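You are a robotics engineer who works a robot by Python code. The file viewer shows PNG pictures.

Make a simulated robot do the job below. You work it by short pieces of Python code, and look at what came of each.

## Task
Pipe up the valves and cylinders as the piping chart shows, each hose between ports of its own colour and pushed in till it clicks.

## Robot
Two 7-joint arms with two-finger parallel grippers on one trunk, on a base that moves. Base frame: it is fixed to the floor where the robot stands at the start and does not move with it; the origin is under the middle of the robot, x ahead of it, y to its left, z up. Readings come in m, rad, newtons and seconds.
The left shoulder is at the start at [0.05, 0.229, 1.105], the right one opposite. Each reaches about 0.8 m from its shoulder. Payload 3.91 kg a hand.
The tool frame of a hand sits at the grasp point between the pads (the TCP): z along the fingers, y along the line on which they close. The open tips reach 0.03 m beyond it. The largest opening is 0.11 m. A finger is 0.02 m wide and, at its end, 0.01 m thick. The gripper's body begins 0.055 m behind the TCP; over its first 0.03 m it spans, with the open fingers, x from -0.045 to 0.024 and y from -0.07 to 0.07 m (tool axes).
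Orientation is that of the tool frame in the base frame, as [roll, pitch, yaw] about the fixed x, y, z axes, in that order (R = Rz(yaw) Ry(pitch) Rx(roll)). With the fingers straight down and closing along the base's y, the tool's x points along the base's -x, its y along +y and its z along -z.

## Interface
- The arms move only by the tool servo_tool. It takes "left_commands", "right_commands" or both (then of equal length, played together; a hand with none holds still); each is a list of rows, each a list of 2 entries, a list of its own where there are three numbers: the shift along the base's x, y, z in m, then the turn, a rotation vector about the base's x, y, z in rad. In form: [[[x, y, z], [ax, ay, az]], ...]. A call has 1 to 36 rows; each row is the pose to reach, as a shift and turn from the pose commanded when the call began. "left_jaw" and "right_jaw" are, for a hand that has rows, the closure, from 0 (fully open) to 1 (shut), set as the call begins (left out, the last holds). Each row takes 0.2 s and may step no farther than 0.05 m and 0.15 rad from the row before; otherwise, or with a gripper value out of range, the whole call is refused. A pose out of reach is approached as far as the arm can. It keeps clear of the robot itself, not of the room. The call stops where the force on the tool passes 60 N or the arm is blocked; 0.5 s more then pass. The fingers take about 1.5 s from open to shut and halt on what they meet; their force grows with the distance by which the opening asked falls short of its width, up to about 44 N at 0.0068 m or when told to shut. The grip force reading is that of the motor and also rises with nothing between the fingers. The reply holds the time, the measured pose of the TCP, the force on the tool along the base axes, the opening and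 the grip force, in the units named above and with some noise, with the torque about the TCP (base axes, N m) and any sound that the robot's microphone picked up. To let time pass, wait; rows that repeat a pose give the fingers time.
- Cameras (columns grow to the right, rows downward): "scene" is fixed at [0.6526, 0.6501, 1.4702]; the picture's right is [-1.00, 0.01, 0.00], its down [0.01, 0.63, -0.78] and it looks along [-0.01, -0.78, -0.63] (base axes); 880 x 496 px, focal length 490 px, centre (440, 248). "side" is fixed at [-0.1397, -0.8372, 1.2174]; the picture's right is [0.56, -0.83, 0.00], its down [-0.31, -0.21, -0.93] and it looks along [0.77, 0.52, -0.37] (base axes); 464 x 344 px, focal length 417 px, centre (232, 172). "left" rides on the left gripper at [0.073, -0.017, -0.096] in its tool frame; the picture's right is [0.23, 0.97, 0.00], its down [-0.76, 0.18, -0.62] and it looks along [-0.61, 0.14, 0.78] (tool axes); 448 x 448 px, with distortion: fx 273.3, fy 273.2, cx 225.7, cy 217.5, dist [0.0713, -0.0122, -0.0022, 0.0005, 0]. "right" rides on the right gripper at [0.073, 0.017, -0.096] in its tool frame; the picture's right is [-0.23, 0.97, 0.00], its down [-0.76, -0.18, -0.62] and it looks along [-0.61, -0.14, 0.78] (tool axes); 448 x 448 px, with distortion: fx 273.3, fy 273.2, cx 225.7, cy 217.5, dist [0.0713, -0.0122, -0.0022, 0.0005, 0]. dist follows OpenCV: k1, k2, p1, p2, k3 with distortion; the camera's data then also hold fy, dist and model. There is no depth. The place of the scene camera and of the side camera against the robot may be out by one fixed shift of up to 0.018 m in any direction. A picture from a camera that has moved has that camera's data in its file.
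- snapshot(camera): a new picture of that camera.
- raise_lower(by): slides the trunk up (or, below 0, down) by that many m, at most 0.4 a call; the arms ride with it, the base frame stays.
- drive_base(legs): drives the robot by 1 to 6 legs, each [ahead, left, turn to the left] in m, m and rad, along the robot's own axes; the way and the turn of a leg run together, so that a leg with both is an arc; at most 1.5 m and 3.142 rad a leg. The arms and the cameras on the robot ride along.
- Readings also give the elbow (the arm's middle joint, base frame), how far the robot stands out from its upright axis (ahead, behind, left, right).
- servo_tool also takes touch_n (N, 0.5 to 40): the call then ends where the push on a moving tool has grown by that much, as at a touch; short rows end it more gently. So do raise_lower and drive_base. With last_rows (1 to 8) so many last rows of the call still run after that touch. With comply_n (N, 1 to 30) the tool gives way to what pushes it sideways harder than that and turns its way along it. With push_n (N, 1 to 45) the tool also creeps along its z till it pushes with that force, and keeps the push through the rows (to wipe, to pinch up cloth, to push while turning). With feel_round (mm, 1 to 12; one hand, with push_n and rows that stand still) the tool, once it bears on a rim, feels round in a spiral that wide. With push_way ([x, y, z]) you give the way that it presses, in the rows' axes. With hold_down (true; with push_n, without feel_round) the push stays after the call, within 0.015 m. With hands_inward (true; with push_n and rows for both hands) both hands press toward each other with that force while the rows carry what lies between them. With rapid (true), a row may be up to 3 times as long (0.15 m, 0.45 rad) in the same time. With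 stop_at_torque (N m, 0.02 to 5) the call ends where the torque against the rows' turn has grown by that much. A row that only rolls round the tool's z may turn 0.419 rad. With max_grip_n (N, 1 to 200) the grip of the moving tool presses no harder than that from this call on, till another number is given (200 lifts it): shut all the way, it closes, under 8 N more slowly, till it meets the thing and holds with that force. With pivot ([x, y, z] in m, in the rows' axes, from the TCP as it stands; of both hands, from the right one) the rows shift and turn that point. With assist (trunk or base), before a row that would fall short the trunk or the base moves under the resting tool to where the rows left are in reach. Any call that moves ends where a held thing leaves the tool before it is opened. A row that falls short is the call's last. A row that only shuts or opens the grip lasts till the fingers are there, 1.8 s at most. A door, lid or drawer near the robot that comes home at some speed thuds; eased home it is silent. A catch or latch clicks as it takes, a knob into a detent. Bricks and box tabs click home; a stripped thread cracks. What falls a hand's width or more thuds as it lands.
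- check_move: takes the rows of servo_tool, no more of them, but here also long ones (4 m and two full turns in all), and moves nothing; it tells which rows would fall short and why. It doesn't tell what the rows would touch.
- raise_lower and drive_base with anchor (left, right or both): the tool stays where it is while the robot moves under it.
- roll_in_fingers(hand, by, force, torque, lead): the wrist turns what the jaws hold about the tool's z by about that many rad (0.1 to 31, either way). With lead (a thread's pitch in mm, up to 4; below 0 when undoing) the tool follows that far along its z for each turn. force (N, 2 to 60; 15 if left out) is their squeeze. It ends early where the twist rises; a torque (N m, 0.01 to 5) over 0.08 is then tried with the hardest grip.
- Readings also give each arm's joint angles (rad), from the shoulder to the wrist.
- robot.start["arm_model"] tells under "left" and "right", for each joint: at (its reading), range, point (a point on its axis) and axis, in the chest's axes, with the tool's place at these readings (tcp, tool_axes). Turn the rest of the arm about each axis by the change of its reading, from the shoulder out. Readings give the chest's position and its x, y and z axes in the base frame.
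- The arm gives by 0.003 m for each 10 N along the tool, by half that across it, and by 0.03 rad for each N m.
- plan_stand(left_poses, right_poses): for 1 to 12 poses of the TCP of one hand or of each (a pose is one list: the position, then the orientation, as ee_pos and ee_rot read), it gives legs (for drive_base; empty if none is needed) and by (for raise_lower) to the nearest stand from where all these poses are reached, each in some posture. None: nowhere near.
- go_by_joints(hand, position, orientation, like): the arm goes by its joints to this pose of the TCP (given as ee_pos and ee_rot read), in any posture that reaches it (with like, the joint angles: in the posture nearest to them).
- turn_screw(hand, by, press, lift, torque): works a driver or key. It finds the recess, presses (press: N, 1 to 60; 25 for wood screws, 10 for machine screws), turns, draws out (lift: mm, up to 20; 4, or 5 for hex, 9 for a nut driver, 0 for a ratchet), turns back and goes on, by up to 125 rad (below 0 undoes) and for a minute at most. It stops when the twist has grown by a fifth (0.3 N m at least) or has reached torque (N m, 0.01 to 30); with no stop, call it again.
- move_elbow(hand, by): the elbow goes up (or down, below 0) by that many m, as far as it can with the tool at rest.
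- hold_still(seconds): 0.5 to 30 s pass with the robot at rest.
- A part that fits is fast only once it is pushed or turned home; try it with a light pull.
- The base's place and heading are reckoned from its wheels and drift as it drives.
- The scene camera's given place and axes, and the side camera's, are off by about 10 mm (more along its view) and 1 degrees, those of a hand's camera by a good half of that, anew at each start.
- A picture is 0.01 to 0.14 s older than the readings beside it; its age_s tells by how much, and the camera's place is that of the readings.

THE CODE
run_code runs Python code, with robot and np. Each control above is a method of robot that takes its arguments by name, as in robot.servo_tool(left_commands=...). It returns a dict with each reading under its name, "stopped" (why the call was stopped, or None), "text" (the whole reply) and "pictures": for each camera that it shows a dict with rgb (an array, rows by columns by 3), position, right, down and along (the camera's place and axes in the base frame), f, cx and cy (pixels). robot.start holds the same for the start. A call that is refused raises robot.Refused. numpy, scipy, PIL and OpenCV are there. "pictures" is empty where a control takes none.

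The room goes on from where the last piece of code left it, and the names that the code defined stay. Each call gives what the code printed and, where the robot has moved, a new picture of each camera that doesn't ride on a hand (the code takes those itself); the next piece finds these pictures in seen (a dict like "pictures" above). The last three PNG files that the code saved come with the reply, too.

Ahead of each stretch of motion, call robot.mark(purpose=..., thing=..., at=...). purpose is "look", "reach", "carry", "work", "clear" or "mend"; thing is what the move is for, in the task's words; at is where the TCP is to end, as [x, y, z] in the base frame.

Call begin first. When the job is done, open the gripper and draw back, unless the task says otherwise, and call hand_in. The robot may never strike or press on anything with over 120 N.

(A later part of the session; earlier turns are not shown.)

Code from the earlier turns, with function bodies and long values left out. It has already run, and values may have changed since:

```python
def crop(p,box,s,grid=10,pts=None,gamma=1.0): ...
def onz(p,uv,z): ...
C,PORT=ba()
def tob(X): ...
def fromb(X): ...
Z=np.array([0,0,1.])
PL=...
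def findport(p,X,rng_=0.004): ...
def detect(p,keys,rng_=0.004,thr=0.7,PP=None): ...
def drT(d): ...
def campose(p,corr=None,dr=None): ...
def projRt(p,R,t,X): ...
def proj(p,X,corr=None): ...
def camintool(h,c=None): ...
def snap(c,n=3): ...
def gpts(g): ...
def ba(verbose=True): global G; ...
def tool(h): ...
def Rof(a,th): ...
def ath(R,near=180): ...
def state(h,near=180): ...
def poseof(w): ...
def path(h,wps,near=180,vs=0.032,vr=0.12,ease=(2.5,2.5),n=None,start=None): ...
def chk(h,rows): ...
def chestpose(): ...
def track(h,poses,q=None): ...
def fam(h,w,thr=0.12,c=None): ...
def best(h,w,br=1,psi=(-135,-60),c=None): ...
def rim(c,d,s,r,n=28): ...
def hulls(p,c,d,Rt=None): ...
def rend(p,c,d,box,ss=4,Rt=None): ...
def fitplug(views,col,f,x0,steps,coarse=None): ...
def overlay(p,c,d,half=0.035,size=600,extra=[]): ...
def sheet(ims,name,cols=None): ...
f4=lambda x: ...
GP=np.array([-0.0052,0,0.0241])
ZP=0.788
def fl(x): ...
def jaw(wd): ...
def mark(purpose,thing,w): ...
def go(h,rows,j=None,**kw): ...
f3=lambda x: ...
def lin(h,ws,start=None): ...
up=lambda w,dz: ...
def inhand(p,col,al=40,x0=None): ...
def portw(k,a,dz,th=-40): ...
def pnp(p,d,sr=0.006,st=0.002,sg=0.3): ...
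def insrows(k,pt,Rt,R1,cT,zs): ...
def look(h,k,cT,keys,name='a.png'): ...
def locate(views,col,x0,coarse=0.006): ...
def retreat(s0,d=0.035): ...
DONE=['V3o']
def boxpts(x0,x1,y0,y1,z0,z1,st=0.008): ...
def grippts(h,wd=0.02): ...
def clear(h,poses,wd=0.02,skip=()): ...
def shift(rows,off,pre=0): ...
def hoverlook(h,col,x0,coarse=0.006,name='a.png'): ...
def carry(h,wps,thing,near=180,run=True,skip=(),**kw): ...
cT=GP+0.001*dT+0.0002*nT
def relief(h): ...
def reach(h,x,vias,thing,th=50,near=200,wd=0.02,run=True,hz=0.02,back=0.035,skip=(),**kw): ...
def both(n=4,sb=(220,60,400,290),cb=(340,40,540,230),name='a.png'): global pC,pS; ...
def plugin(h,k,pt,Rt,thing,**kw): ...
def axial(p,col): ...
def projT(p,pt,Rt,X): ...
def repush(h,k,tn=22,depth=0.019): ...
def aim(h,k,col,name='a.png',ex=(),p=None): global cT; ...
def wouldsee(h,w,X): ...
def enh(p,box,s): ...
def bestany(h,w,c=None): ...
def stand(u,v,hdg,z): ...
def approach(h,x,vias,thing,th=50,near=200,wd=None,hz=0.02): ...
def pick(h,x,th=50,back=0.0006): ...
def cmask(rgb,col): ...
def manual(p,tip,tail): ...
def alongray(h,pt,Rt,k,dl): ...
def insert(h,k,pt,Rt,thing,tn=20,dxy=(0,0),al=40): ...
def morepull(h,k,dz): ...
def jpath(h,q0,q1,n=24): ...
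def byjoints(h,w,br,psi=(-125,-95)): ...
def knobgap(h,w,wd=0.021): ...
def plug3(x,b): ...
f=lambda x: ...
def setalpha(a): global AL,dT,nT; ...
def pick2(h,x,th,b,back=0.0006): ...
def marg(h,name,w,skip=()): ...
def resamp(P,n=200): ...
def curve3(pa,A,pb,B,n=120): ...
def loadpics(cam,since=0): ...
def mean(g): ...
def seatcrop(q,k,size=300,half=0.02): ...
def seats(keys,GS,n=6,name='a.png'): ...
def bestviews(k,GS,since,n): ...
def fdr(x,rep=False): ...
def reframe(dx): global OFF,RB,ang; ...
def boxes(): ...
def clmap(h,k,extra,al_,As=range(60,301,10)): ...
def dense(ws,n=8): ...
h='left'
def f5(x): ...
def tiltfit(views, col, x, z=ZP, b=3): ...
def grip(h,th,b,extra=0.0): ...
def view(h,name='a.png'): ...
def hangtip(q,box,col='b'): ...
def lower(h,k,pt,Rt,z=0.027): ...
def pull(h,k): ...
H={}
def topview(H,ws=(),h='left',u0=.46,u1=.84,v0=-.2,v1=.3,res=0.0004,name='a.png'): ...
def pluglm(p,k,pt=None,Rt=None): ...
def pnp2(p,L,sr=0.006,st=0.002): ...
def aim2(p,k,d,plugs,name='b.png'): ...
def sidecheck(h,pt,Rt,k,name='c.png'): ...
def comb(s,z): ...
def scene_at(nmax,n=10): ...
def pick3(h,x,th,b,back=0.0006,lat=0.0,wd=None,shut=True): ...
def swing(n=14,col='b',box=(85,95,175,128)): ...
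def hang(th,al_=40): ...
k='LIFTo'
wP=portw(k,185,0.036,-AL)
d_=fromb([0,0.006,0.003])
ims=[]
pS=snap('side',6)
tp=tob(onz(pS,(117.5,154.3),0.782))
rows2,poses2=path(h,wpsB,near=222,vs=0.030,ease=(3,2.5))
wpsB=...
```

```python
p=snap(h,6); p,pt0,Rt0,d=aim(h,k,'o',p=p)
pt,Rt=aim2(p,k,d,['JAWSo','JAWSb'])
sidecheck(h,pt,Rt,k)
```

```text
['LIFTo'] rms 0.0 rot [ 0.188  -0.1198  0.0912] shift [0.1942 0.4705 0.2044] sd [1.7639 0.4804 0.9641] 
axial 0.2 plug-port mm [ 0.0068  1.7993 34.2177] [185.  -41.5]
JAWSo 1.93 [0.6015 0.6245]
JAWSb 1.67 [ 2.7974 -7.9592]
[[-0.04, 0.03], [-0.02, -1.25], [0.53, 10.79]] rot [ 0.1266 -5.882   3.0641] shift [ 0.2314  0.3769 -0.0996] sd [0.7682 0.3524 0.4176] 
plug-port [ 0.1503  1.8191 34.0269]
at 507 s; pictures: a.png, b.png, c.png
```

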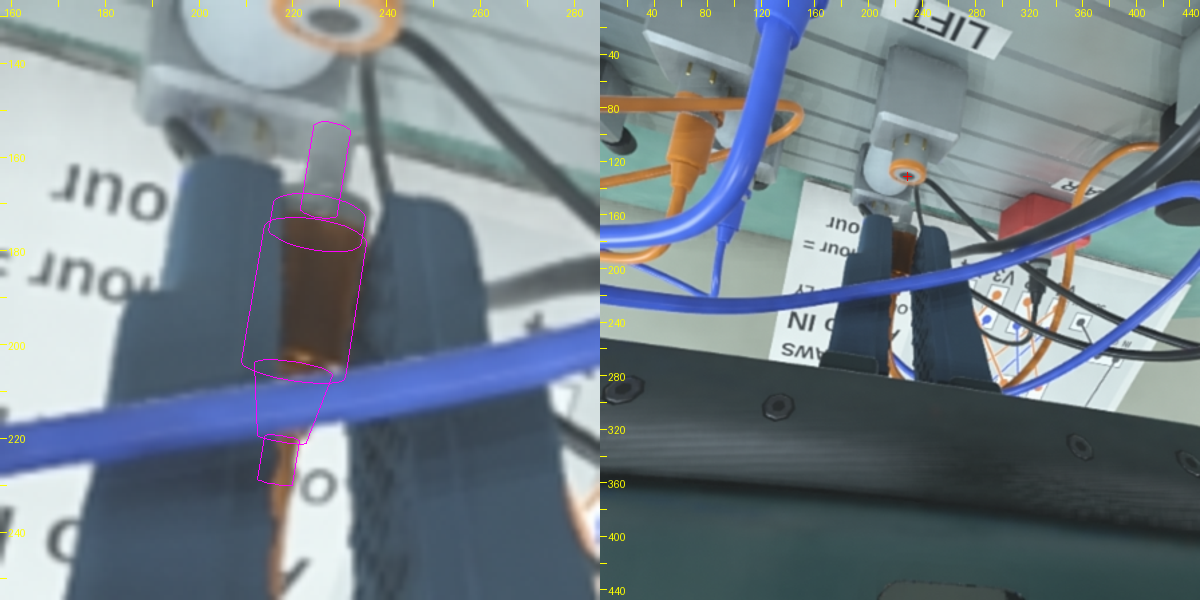

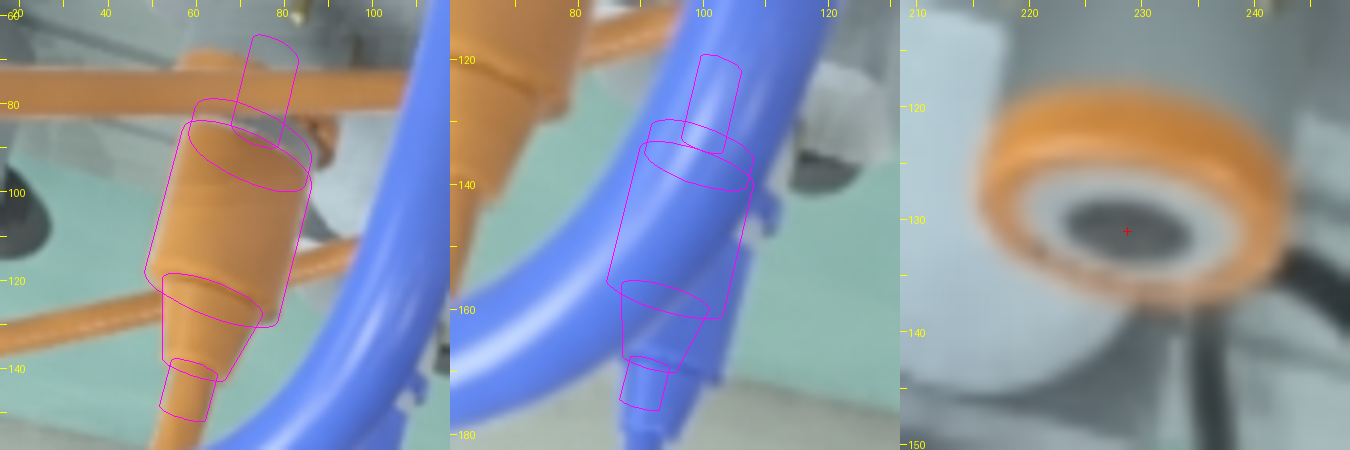

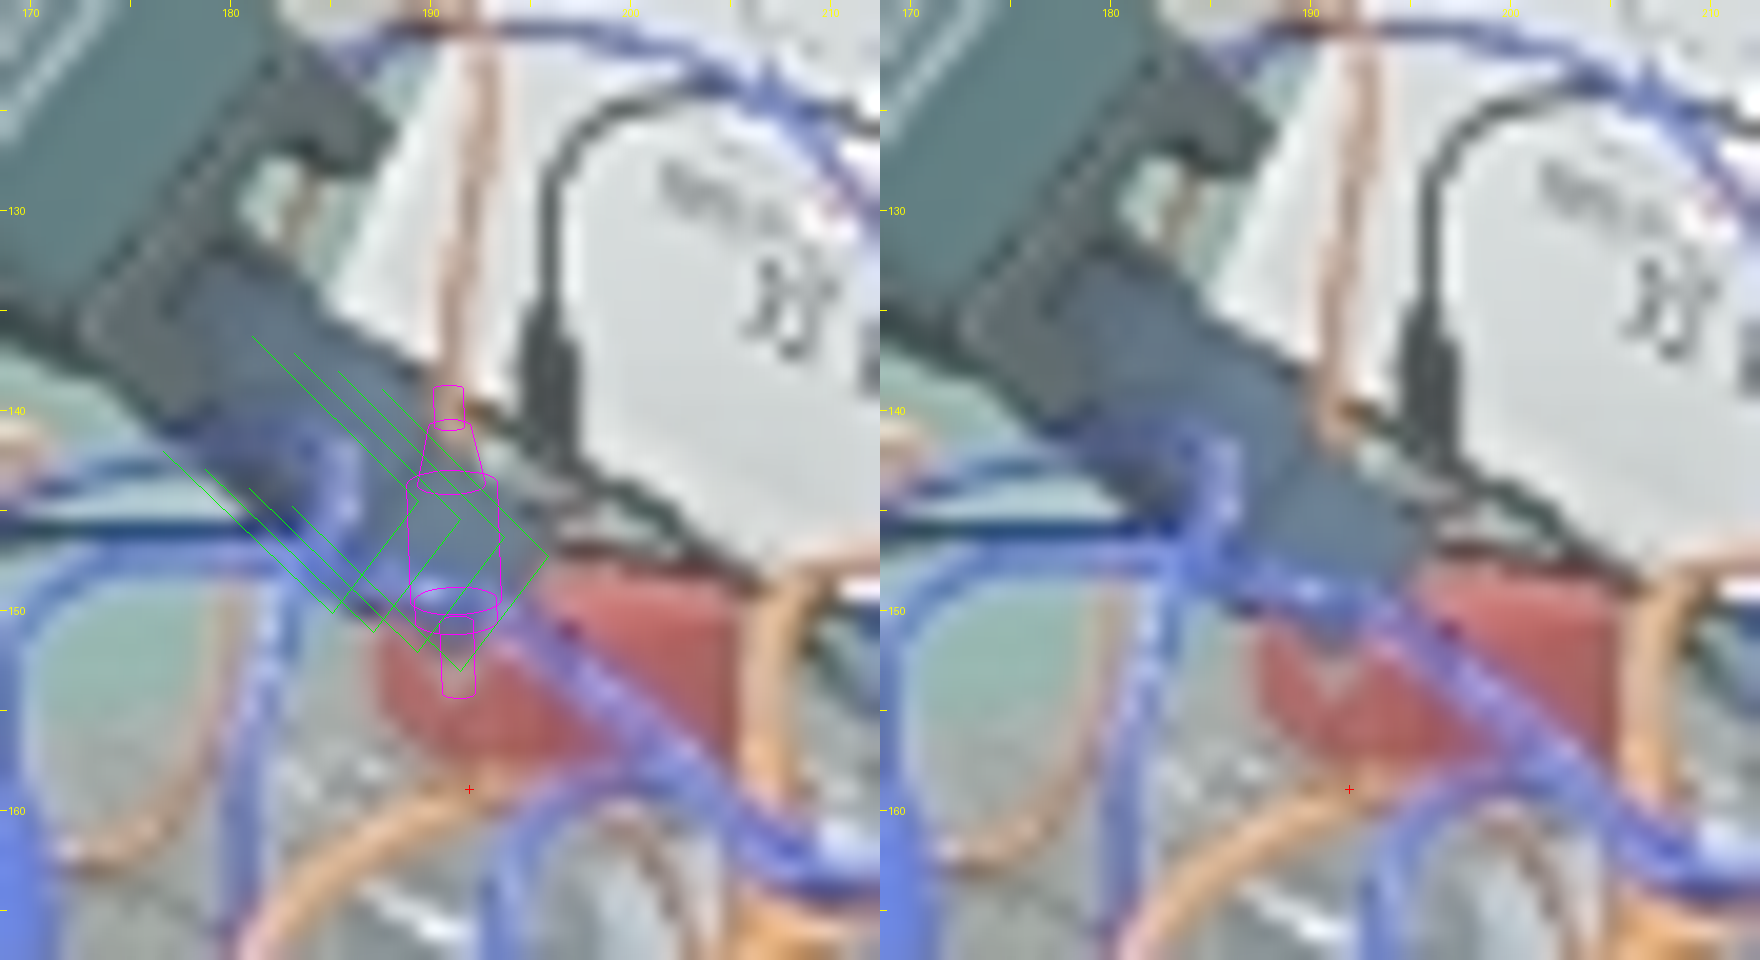

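```python
pt,Rt=aim2(p,k,d,['JAWSo'])
off=tob(pt+Rt@cT-PORT[k])
if np.abs(off[:2]).max()<0.0028:
    ok=plugin(h,k,pt,Rt,'orange hose into the orange port of LIFT',al=AL); print(ok,DONE)
p=view(h)
```

```text
JAWSo 1.93 [0.6015 0.6245]
[[-0.01, 0.07], [0.12, -0.48]] rot [ 4.3107 -1.9337 -1.6659] shift [ 0.5001  0.2358 -0.0397] sd [0.7028 0.388  0.4036] 
plug-port [ 0.3838  1.7293 33.984 ]
t 509.9 stop: stopped in row 13 (left hand): the force on the tool changed by as much as was asked; the commanded pose now lies on the row's line, as far along as the tool got | b [0.6454 0.0928 0.8661] F [-0.1, 3.3, 3.7] w 0.0105 43.8 q [1.381, 0.375, -1.925, 1.775, -2.447, 1.655, -0.892]
    left joints allow a turn about the tool's z of : [2.443, -4.189]
    heard : snap
    stopped in row 13 (left hand) : the force on the tool changed by as much as was asked; the commanded pose now lies on the row's line, as far along as the tool got
height over port about 11.9 F [-1.3477  3.0139  3.7   ]
t 510.8 stop: None | b [0.6456 0.0929 0.8662] F [2.0, -0.3, -4.9] w 0.0105 44.1 q [1.382, 0.38, -1.923, 1.782, -2.445, 1.651, -0.894]
    left_mean force : [1.3, -0.52, -4.51]
    right_mean force : [-0.35, 0.29, -0.05]
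    left joints allow a turn about the tool's z of : [2.443, -4.189]
HOLDS [1.3, -0.52, -4.51] rose 0.1
True ['V3o', 'PUSHo', 'PUSHb', 'V3b', 'AIR', 'IN', 'SUPPLY', 'OUT', 'V4b', 'JAWSb', 'JAWSo', 'V4o', 'V1b', 'STOPb', 'LIFTb', 'V2b', 'LIFTo']
at 511 s; pictures: scene, side, b.png, a.png
```

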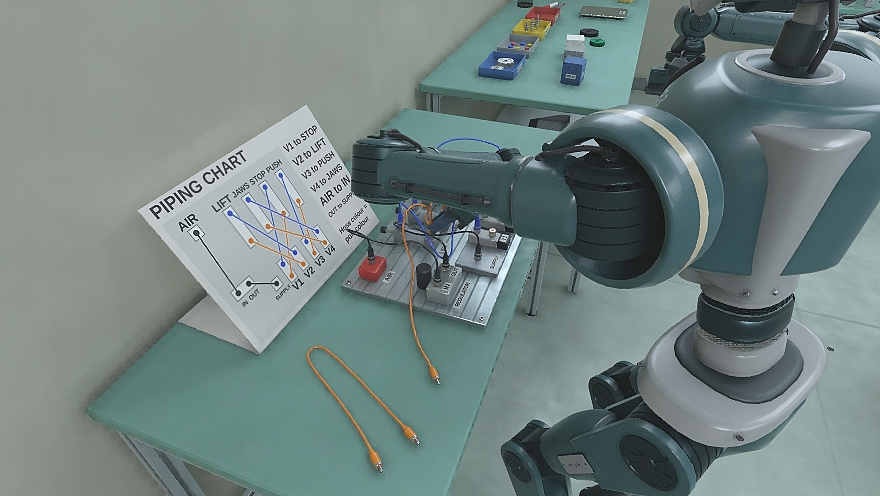

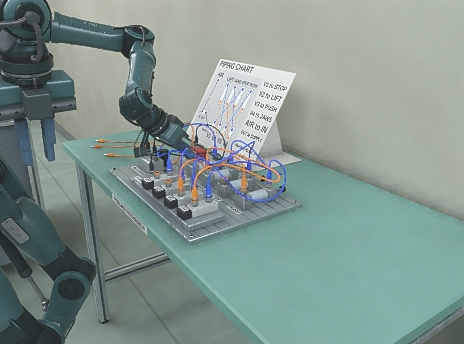

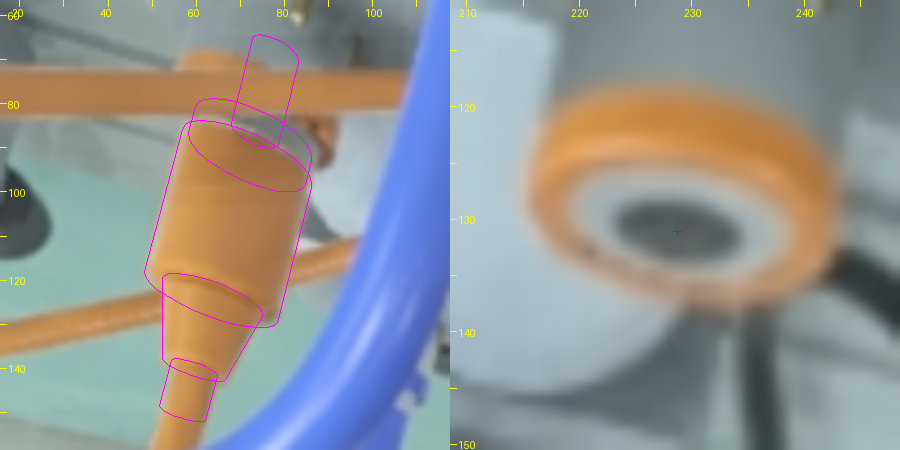

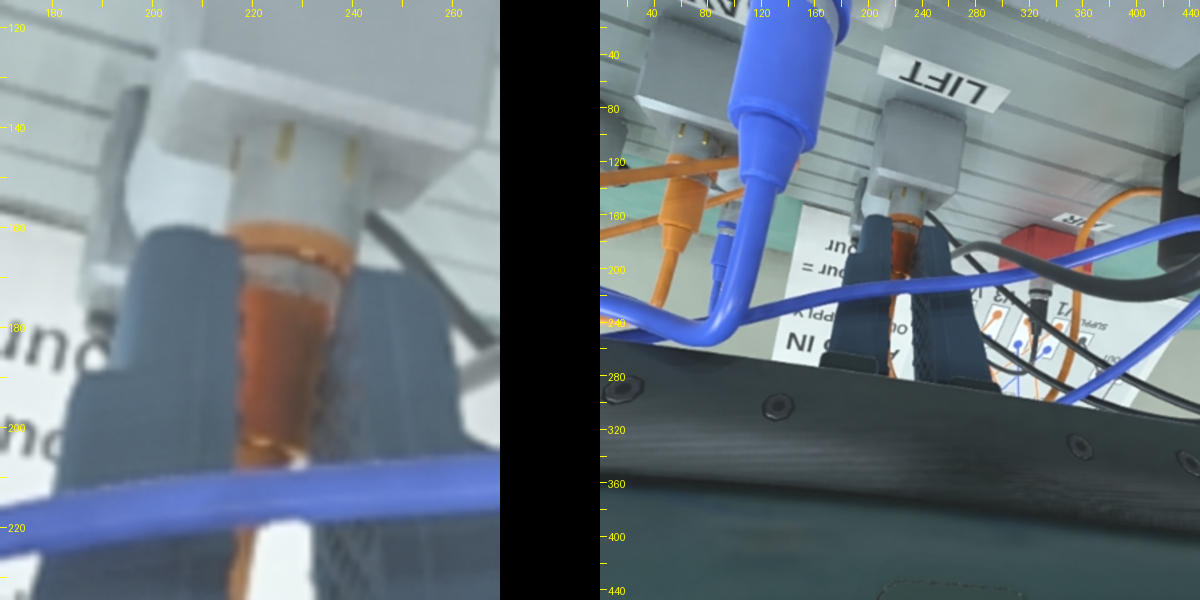

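```python
pC=snap('scene',8); pL=snap('left',4)
x=locate([pC],'o',manual(pC,(438.5,384.5),(430,366)),0.003)
sheet([overlay(pC,*f3(x)),crop(pC,(340,190,500,400),600/210),seatcrop(pL,'LIFTo',600),seatcrop(pL,'AIR',600)],'a.png',cols=2)
vias=[[0.625,0.13,0.975,180,-25],[0.575,0.29,0.965,160,18]]
reach(h,x,vias,'x',th=48,near=185,run=False)
```

```text
manual [  0.543    0.3975 132.6416] 0.03933155253914485
plug [  0.5426   0.3971 134.6697] 0.78
24 every row is in reach 
path {'body': (28.8, 'INplug', 19), 'cam': (86.6, 'V1', 0), 'wrist': (37.1, 'INplug', 19), 'fing': (37.6, 'LIFToplug', 0)} 
pick {'body': (21.1, 'reg', 0), 'cam': (119.4, 'INplug', 0), 'wrist': (28.4, 'INplug', 0), 'fing': (78.0, 'board', 0)}
at 511 s; pictures: scene, side, a.png
```

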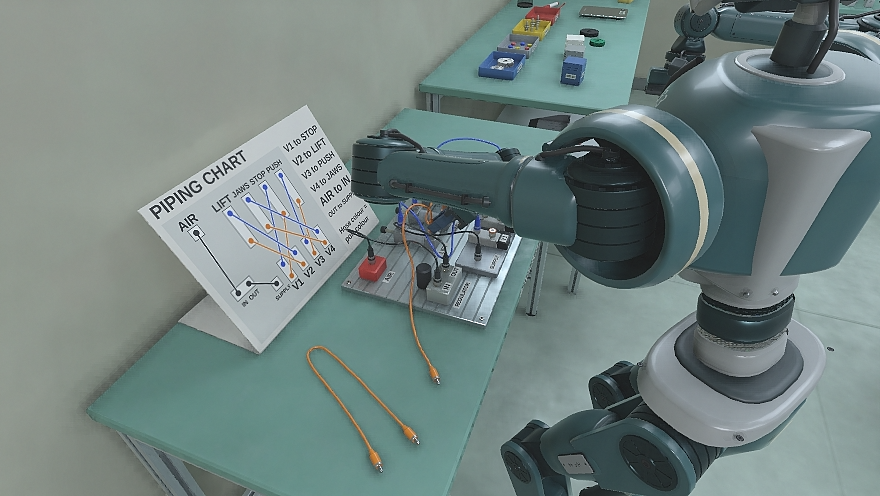

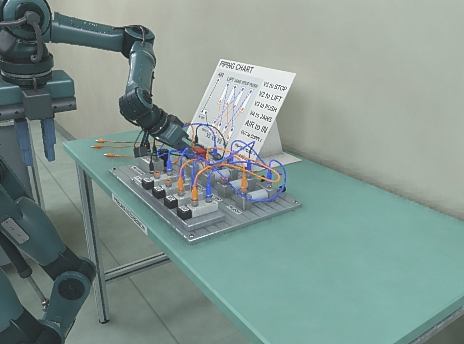

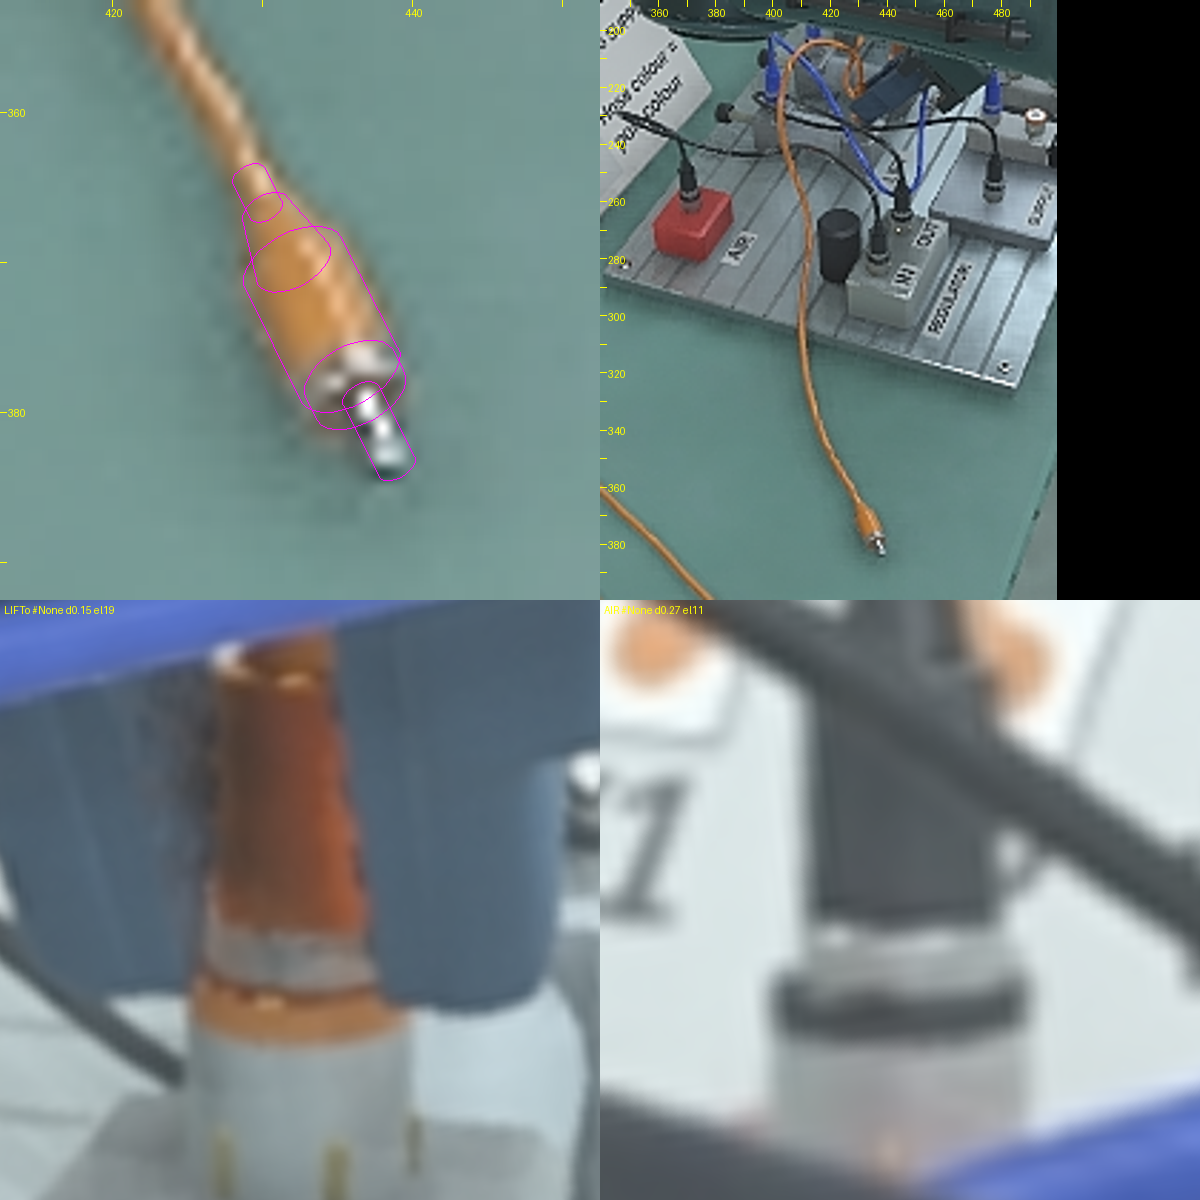

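```python
x[2]=133.5
ok=reach(h,x,vias,'free end of the orange hose LIFT to V2',th=48,near=185)
if ok:
    p,x=hoverlook(h,'o',x); pC=snap('scene',6)
    tiltfit([p,pC],'o',x)
```

```text
24 every row is in reach 
path {'body': (28.8, 'INplug', 19), 'cam': (86.8, 'V1', 0), 'wrist': (35.7, 'INplug', 19), 'fing': (37.7, 'LIFToplug', 0)} 
pick {'body': (20.5, 'reg', 0), 'cam': (119.5, 'INplug', 0), 'wrist': (26.1, 'INplug', 0), 'fing': (77.6, 'board', 0)}
t 516.1 stop: None | b [0.5502 0.3838 0.8298] F [0.4, 0.5, -0.8] w 0.0202 0.0 q [1.161, 1.03, -1.819, 1.829, -1.461, 1.737, -2.527]
    left joints allow a turn about the tool's z of : [0.349, -5.585]
plug [  0.5434   0.3966 132.8921] 1.03
hand [  0.5407   0.3948   0.8109 133.7033  47.8086]
-4 [(array([  0.5433,   0.3965, 133.417 ]), 1.021), (array([  0.5411,   0.4011, 119.6701]), 0.55)]
0 [(array([  0.5434,   0.3966, 132.9679]), 1.031), (array([  0.5411,   0.4011, 119.7666]), 0.541)]
4 [(array([  0.5435,   0.3964, 132.409 ]), 1.027), (array([  0.5408,   0.4013, 121.6339]), 0.526)]
8 [(array([  0.5436,   0.3961, 131.8351]), 1.021), (array([  0.5399,   0.4024, 123.3218]), 0.513)]
12 [(array([  0.5437,   0.3959, 131.3478]), 1.011), (array([  0.5397,   0.4026, 125.2306]), 0.502)]
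16 [(array([  0.5438,   0.3957, 130.8305]), 0.999), (array([  0.5392,   0.4032, 126.889 ]), 0.489)]
at 516 s; pictures: scene, side, a.png
```

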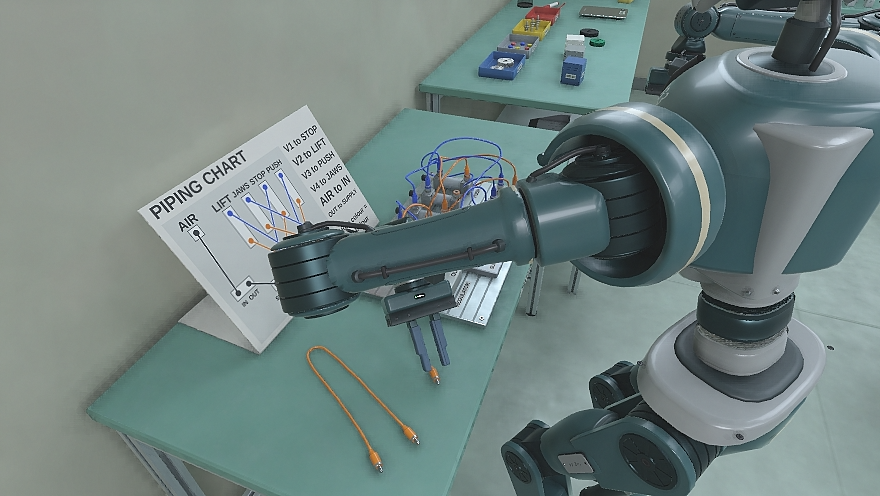

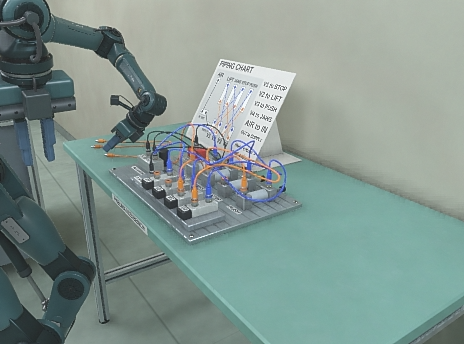

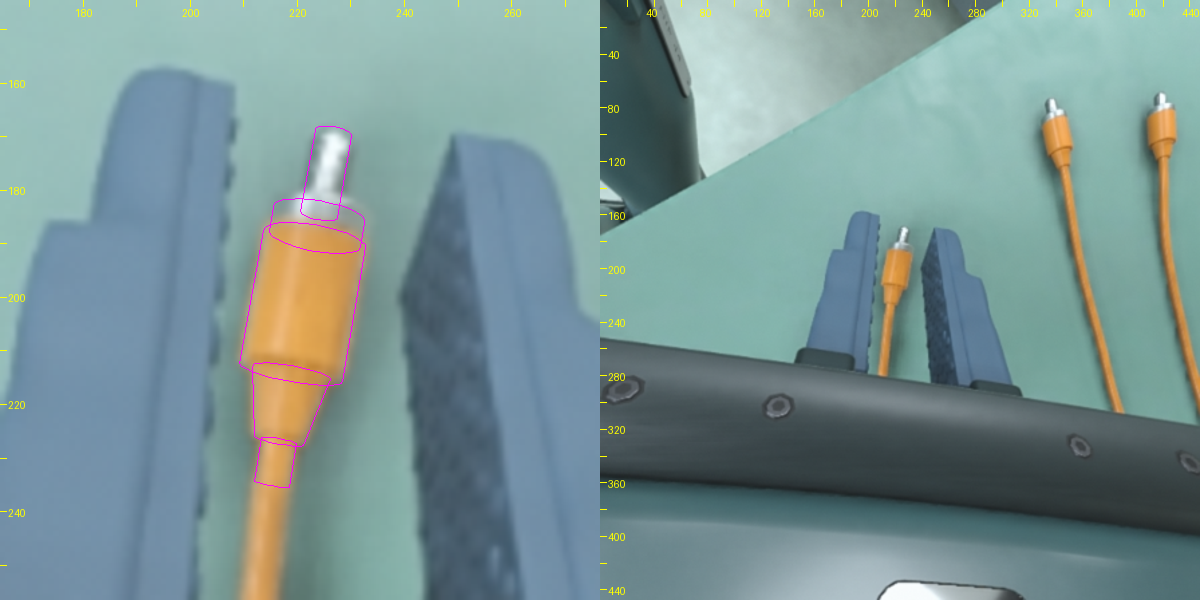

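```python
x=np.array([0.5434,0.3966,133.0])
robot.mark(purpose='reach',thing='free end of the orange hose LIFT to V2',at=fl(poseof(np.r_[x[:2],ZP,x[2],48])[0]))
ok=pick3(h,x,48,0); print(ok,AL)
p=view(h)
clmap(h,'V2o',[],AL,range(100,261,10))
```

```text
t 518.1 stop: stopped in row 8 (left hand): the force on the tool changed by as much as was asked; the commanded pose now lies on the row's line, as far along as the tool got | b [0.5547 0.3878 0.8078] F [-0.3, 0.4, -0.2] w 0.0201 0.1 q [1.164, 1.002, -1.876, 1.775, -1.475, 1.689, -2.566]
    left joints allow a turn about the tool's z of : [0.349, -5.585]
    stopped in row 8 (left hand) : the force on the tool changed by as much as was asked; the commanded pose now lies on the row's line, as far along as the tool got
at [  0.5455   0.3988   0.7883 133.1352  47.8072]
rise 0.0003196840094587767
t 519.0 stop: None | b [0.5551 0.387  0.8085] F [-0.2, 0.2, 2.4] w 0.0105 44.4 q [1.164, 1.0, -1.876, 1.773, -1.471, 1.691, -2.566]
    left_mean force : [-0.64, -0.51, 1.76]
    right_mean force : [0.39, -0.05, 0.29]
    left joints allow a turn about the tool's z of : [0.349, -5.585]
True 42
V2o [] 42 100:15/0.6 110:15/0.5 120:16/0.5 130:16/0.6 140:16/0.6 150:16/0.5 160:16/0.5 170:16/0.4 180:16/0.3 190:16/0.3 200:16/0.2 210:16/0.2 220:16/0.1
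at 519 s; pictures: scene, side, a.png
```

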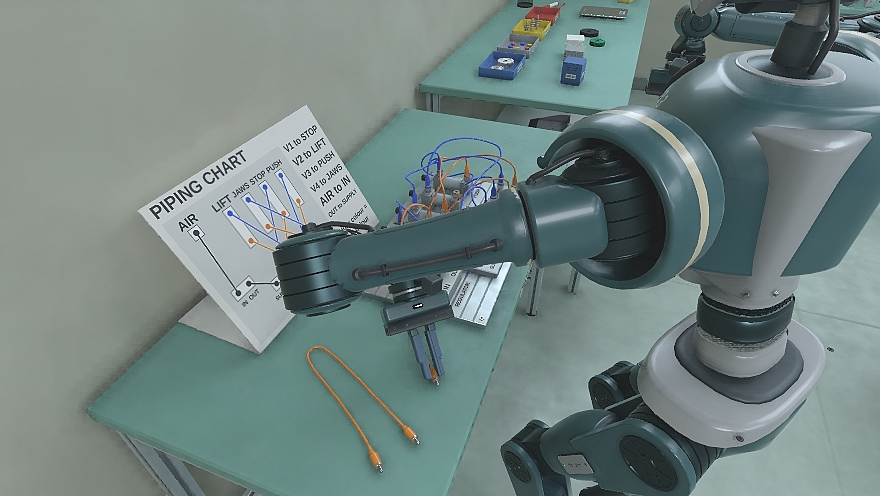

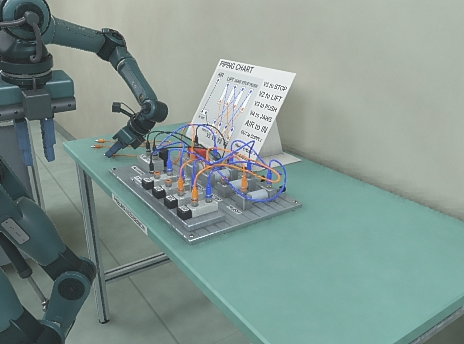

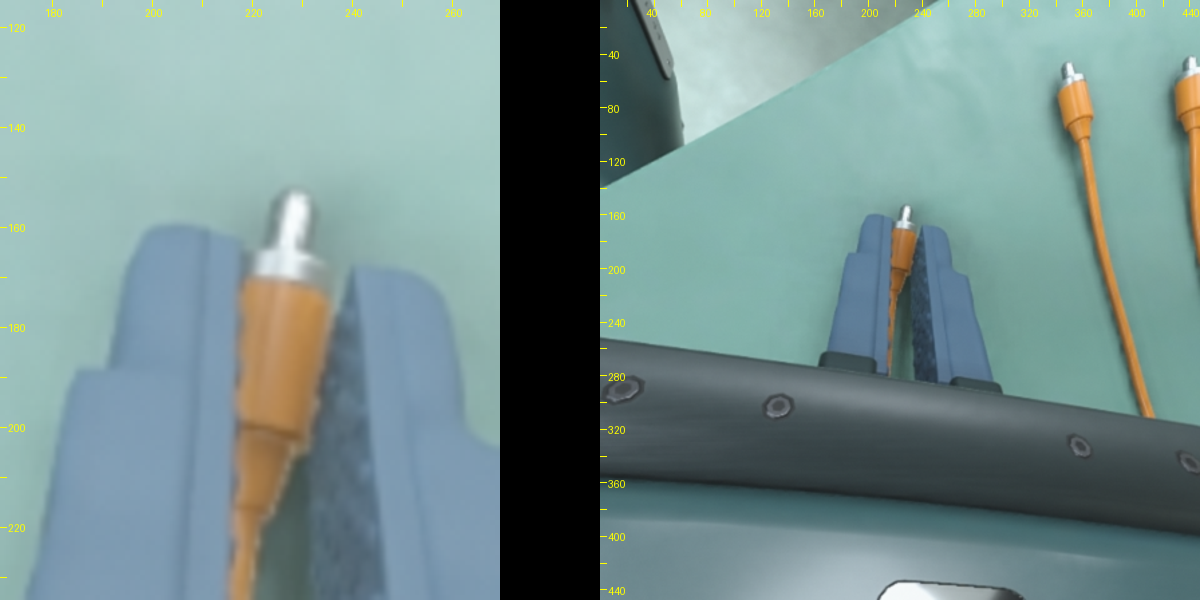

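```python
k='V2o'; wP=portw(k,178,0.036,-AL)
wps=[[0.549,0.39,0.86,134,42],[0.58,0.29,1.03,148,5],[0.595,0.11,1.04,167,-30],up(wP,0.055)+[0.004,0,0,0,0],up(wP,0.016),wP]
rows,poses=path(h,wps,near=133); print(min(m for e,m,q,el in track(h,poses)))
if carry(h,wps,'orange hose from LIFT to the orange port of V2',near=133):
    p,pt,Rt,d=aim(h,k,'o')
```

```text
0.18835920202390932
25 every row is in reach {'body': (55.0, 'INplug', 0), 'cam': (103.6, 'table', 22), 'wrist': (70.3, 'INplug', 0), 'fing': (24.0, 'V2o', 22)}
t 524.5 stop: None | b [ 0.5266 -0.0051  0.8901] F [0.1, 0.1, 0.0] w 0.0105 43.9 q [1.517, -0.077, -2.011, 1.63, -2.183, 1.662, -0.757]
    left joints allow a turn about the tool's z of : [2.443, -4.189]
['STOPo', 'V1o', 'V2o'] rms 0.03 rot [-0.7408 -1.5701  0.2002] shift [ 2.181   0.4338 -0.2049] sd [0.4764 0.2145 0.3058] 
axial 1.1 plug-port mm [ 1.5987  0.4371 32.8071] [177.8 -41.9]
at 524 s; pictures: scene, side, a.png
```

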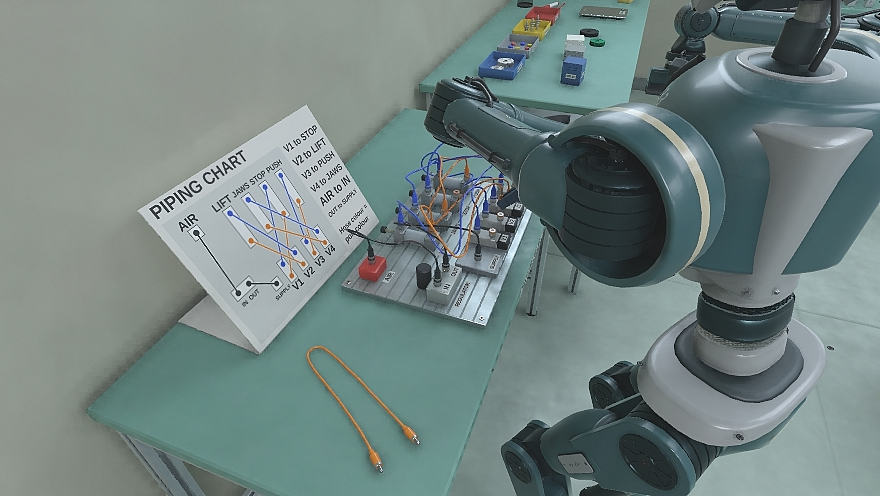

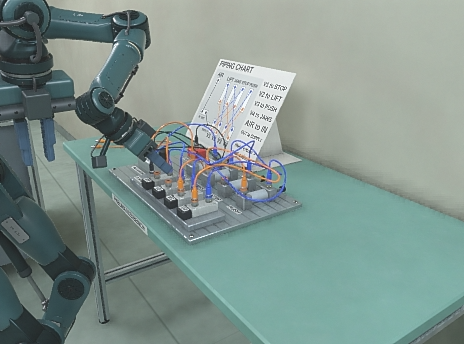

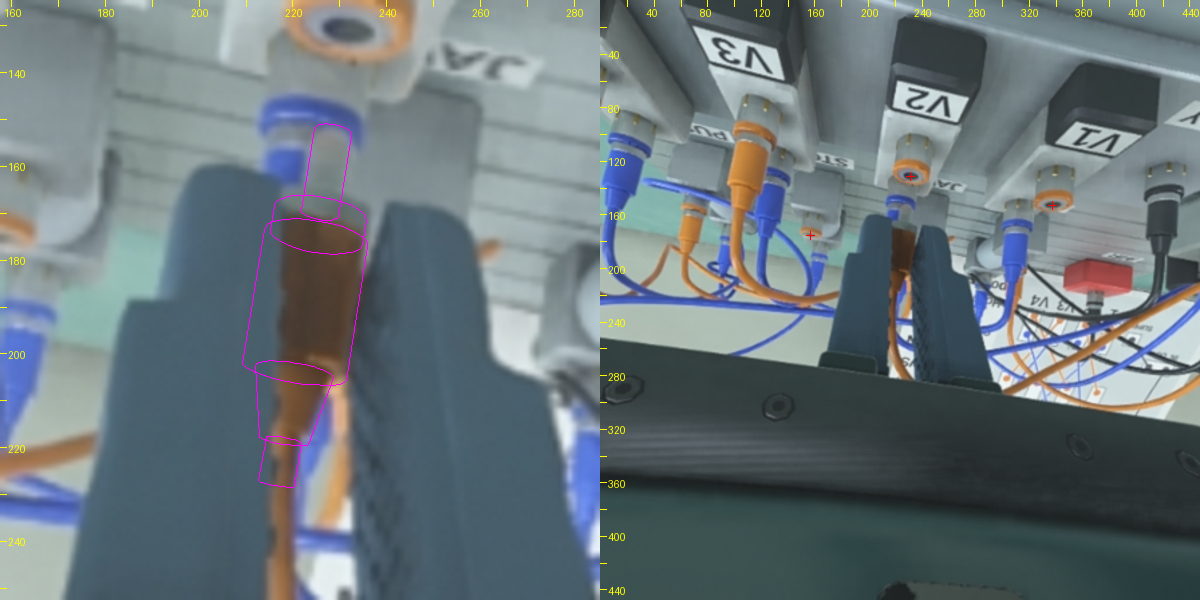

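```python
ok=plugin(h,k,pt,Rt,'orange hose into the orange port of V2',al=AL); print(ok,DONE)
p=view(h)
```

```text
t 527.4 stop: stopped in row 12 (left hand): the force on the tool changed by as much as was asked; the commanded pose now lies on the row's line, as far along as the tool got | b [ 0.5247 -0.0067  0.8695] F [-1.0, 4.0, 3.6] w 0.0105 44.3 q [1.477, -0.103, -2.049, 1.587, -2.213, 1.641, -0.737]
    left joints allow a turn about the tool's z of : [2.443, -4.189]
    heard : snap
    stopped in row 12 (left hand) : the force on the tool changed by as much as was asked; the commanded pose now lies on the row's line, as far along as the tool got
height over port about 10.7 F [-2.4463  3.319   3.6   ]
t 528.3 stop: None | b [ 0.5269 -0.0057  0.8704] F [-3.0, 1.4, -8.1] w 0.0105 44.2 q [1.48, -0.091, -2.04, 1.595, -2.204, 1.628, -0.749]
    left_mean force : [-2.3, 1.83, -6.21]
    right_mean force : [0.29, -0.07, -0.51]
    left joints allow a turn about the tool's z of : [2.443, -4.189]
HOLDS [-2.3, 1.83, -6.21] rose 0.9
True ['V3o', 'PUSHo', 'PUSHb', 'V3b', 'AIR', 'IN', 'SUPPLY', 'OUT', 'V4b', 'JAWSb', 'JAWSo', 'V4o', 'V1b', 'STOPb', 'LIFTb', 'V2b', 'LIFTo', 'V2o']
at 528 s; pictures: scene, side, a.png
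```

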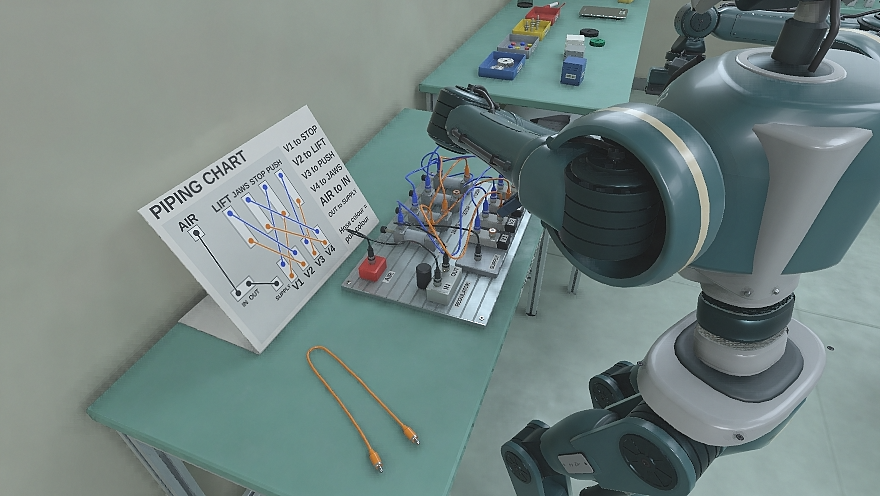

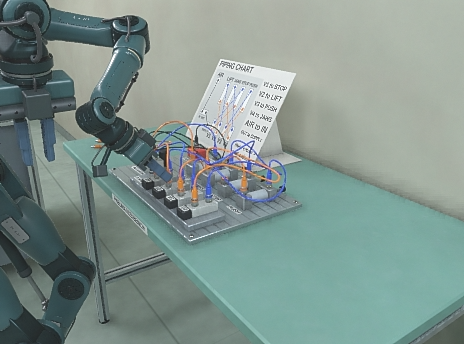

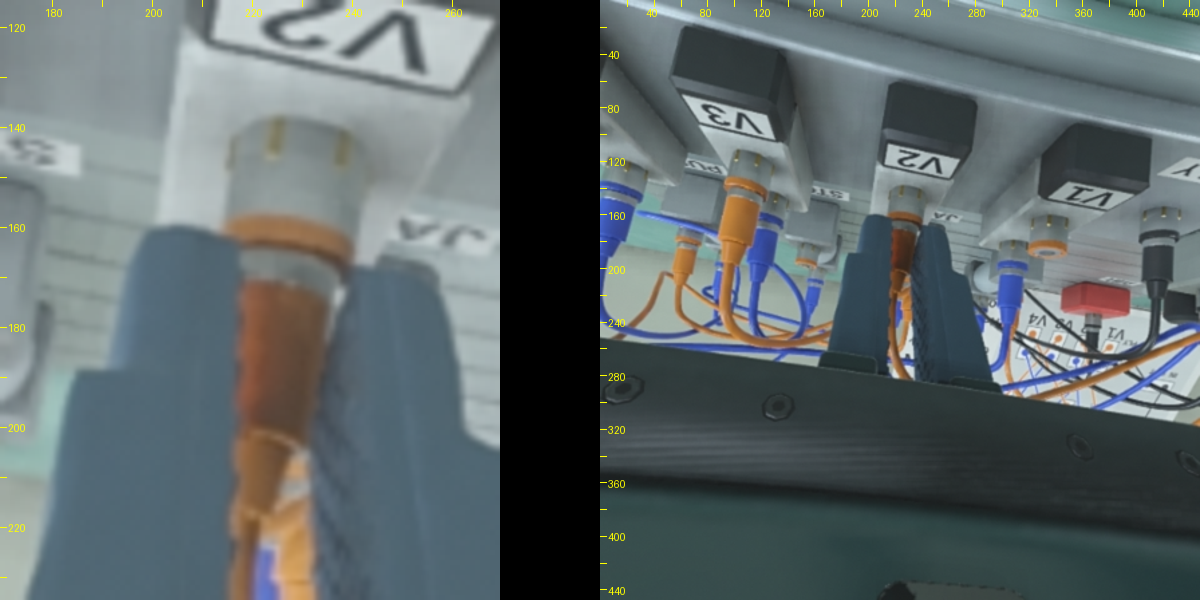

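```python
pC=snap('scene',12); pS=snap('side',12); pL=snap('left',6)
PL['O2U']=locate([pC],'o',manual(pC,(418.5,443),(403.5,426)),0.003)
PL['O2L']=locate([pC],'o',PL['O2L'],0.003)
L=np.array([PORT[q]+Z*z for q in ('STOPo','V1o') for z in (0,0.02,0.04,0.06,0.08)])
sheet([crop(pC,(390,125,540,275),7,pts=proj(pC,L),gamma=.8),crop(pS,(145,110,295,230),7,pts=proj(pS,L),gamma=.8)],'a.png')
crop(pL,(0,100,448,320),4,grid=20,pts=proj(pL,L),gamma=.8).save('b.png')
print({k_:np.shape(v) for k_,v in H.items()})
```

```text
manual [  0.5367   0.5083 151.9969] 0.03602460198266836
plug [  0.5367   0.5087 153.8748] 1.01
plug [  0.567    0.5623 142.4515] 1.06
{'oV3': (93, 3), 'oV4': (91, 3), 'bV4': (44, 3), 'kAIR': (1, 3), 'kOUT': (92, 3)}
at 528 s; pictures: b.png
```

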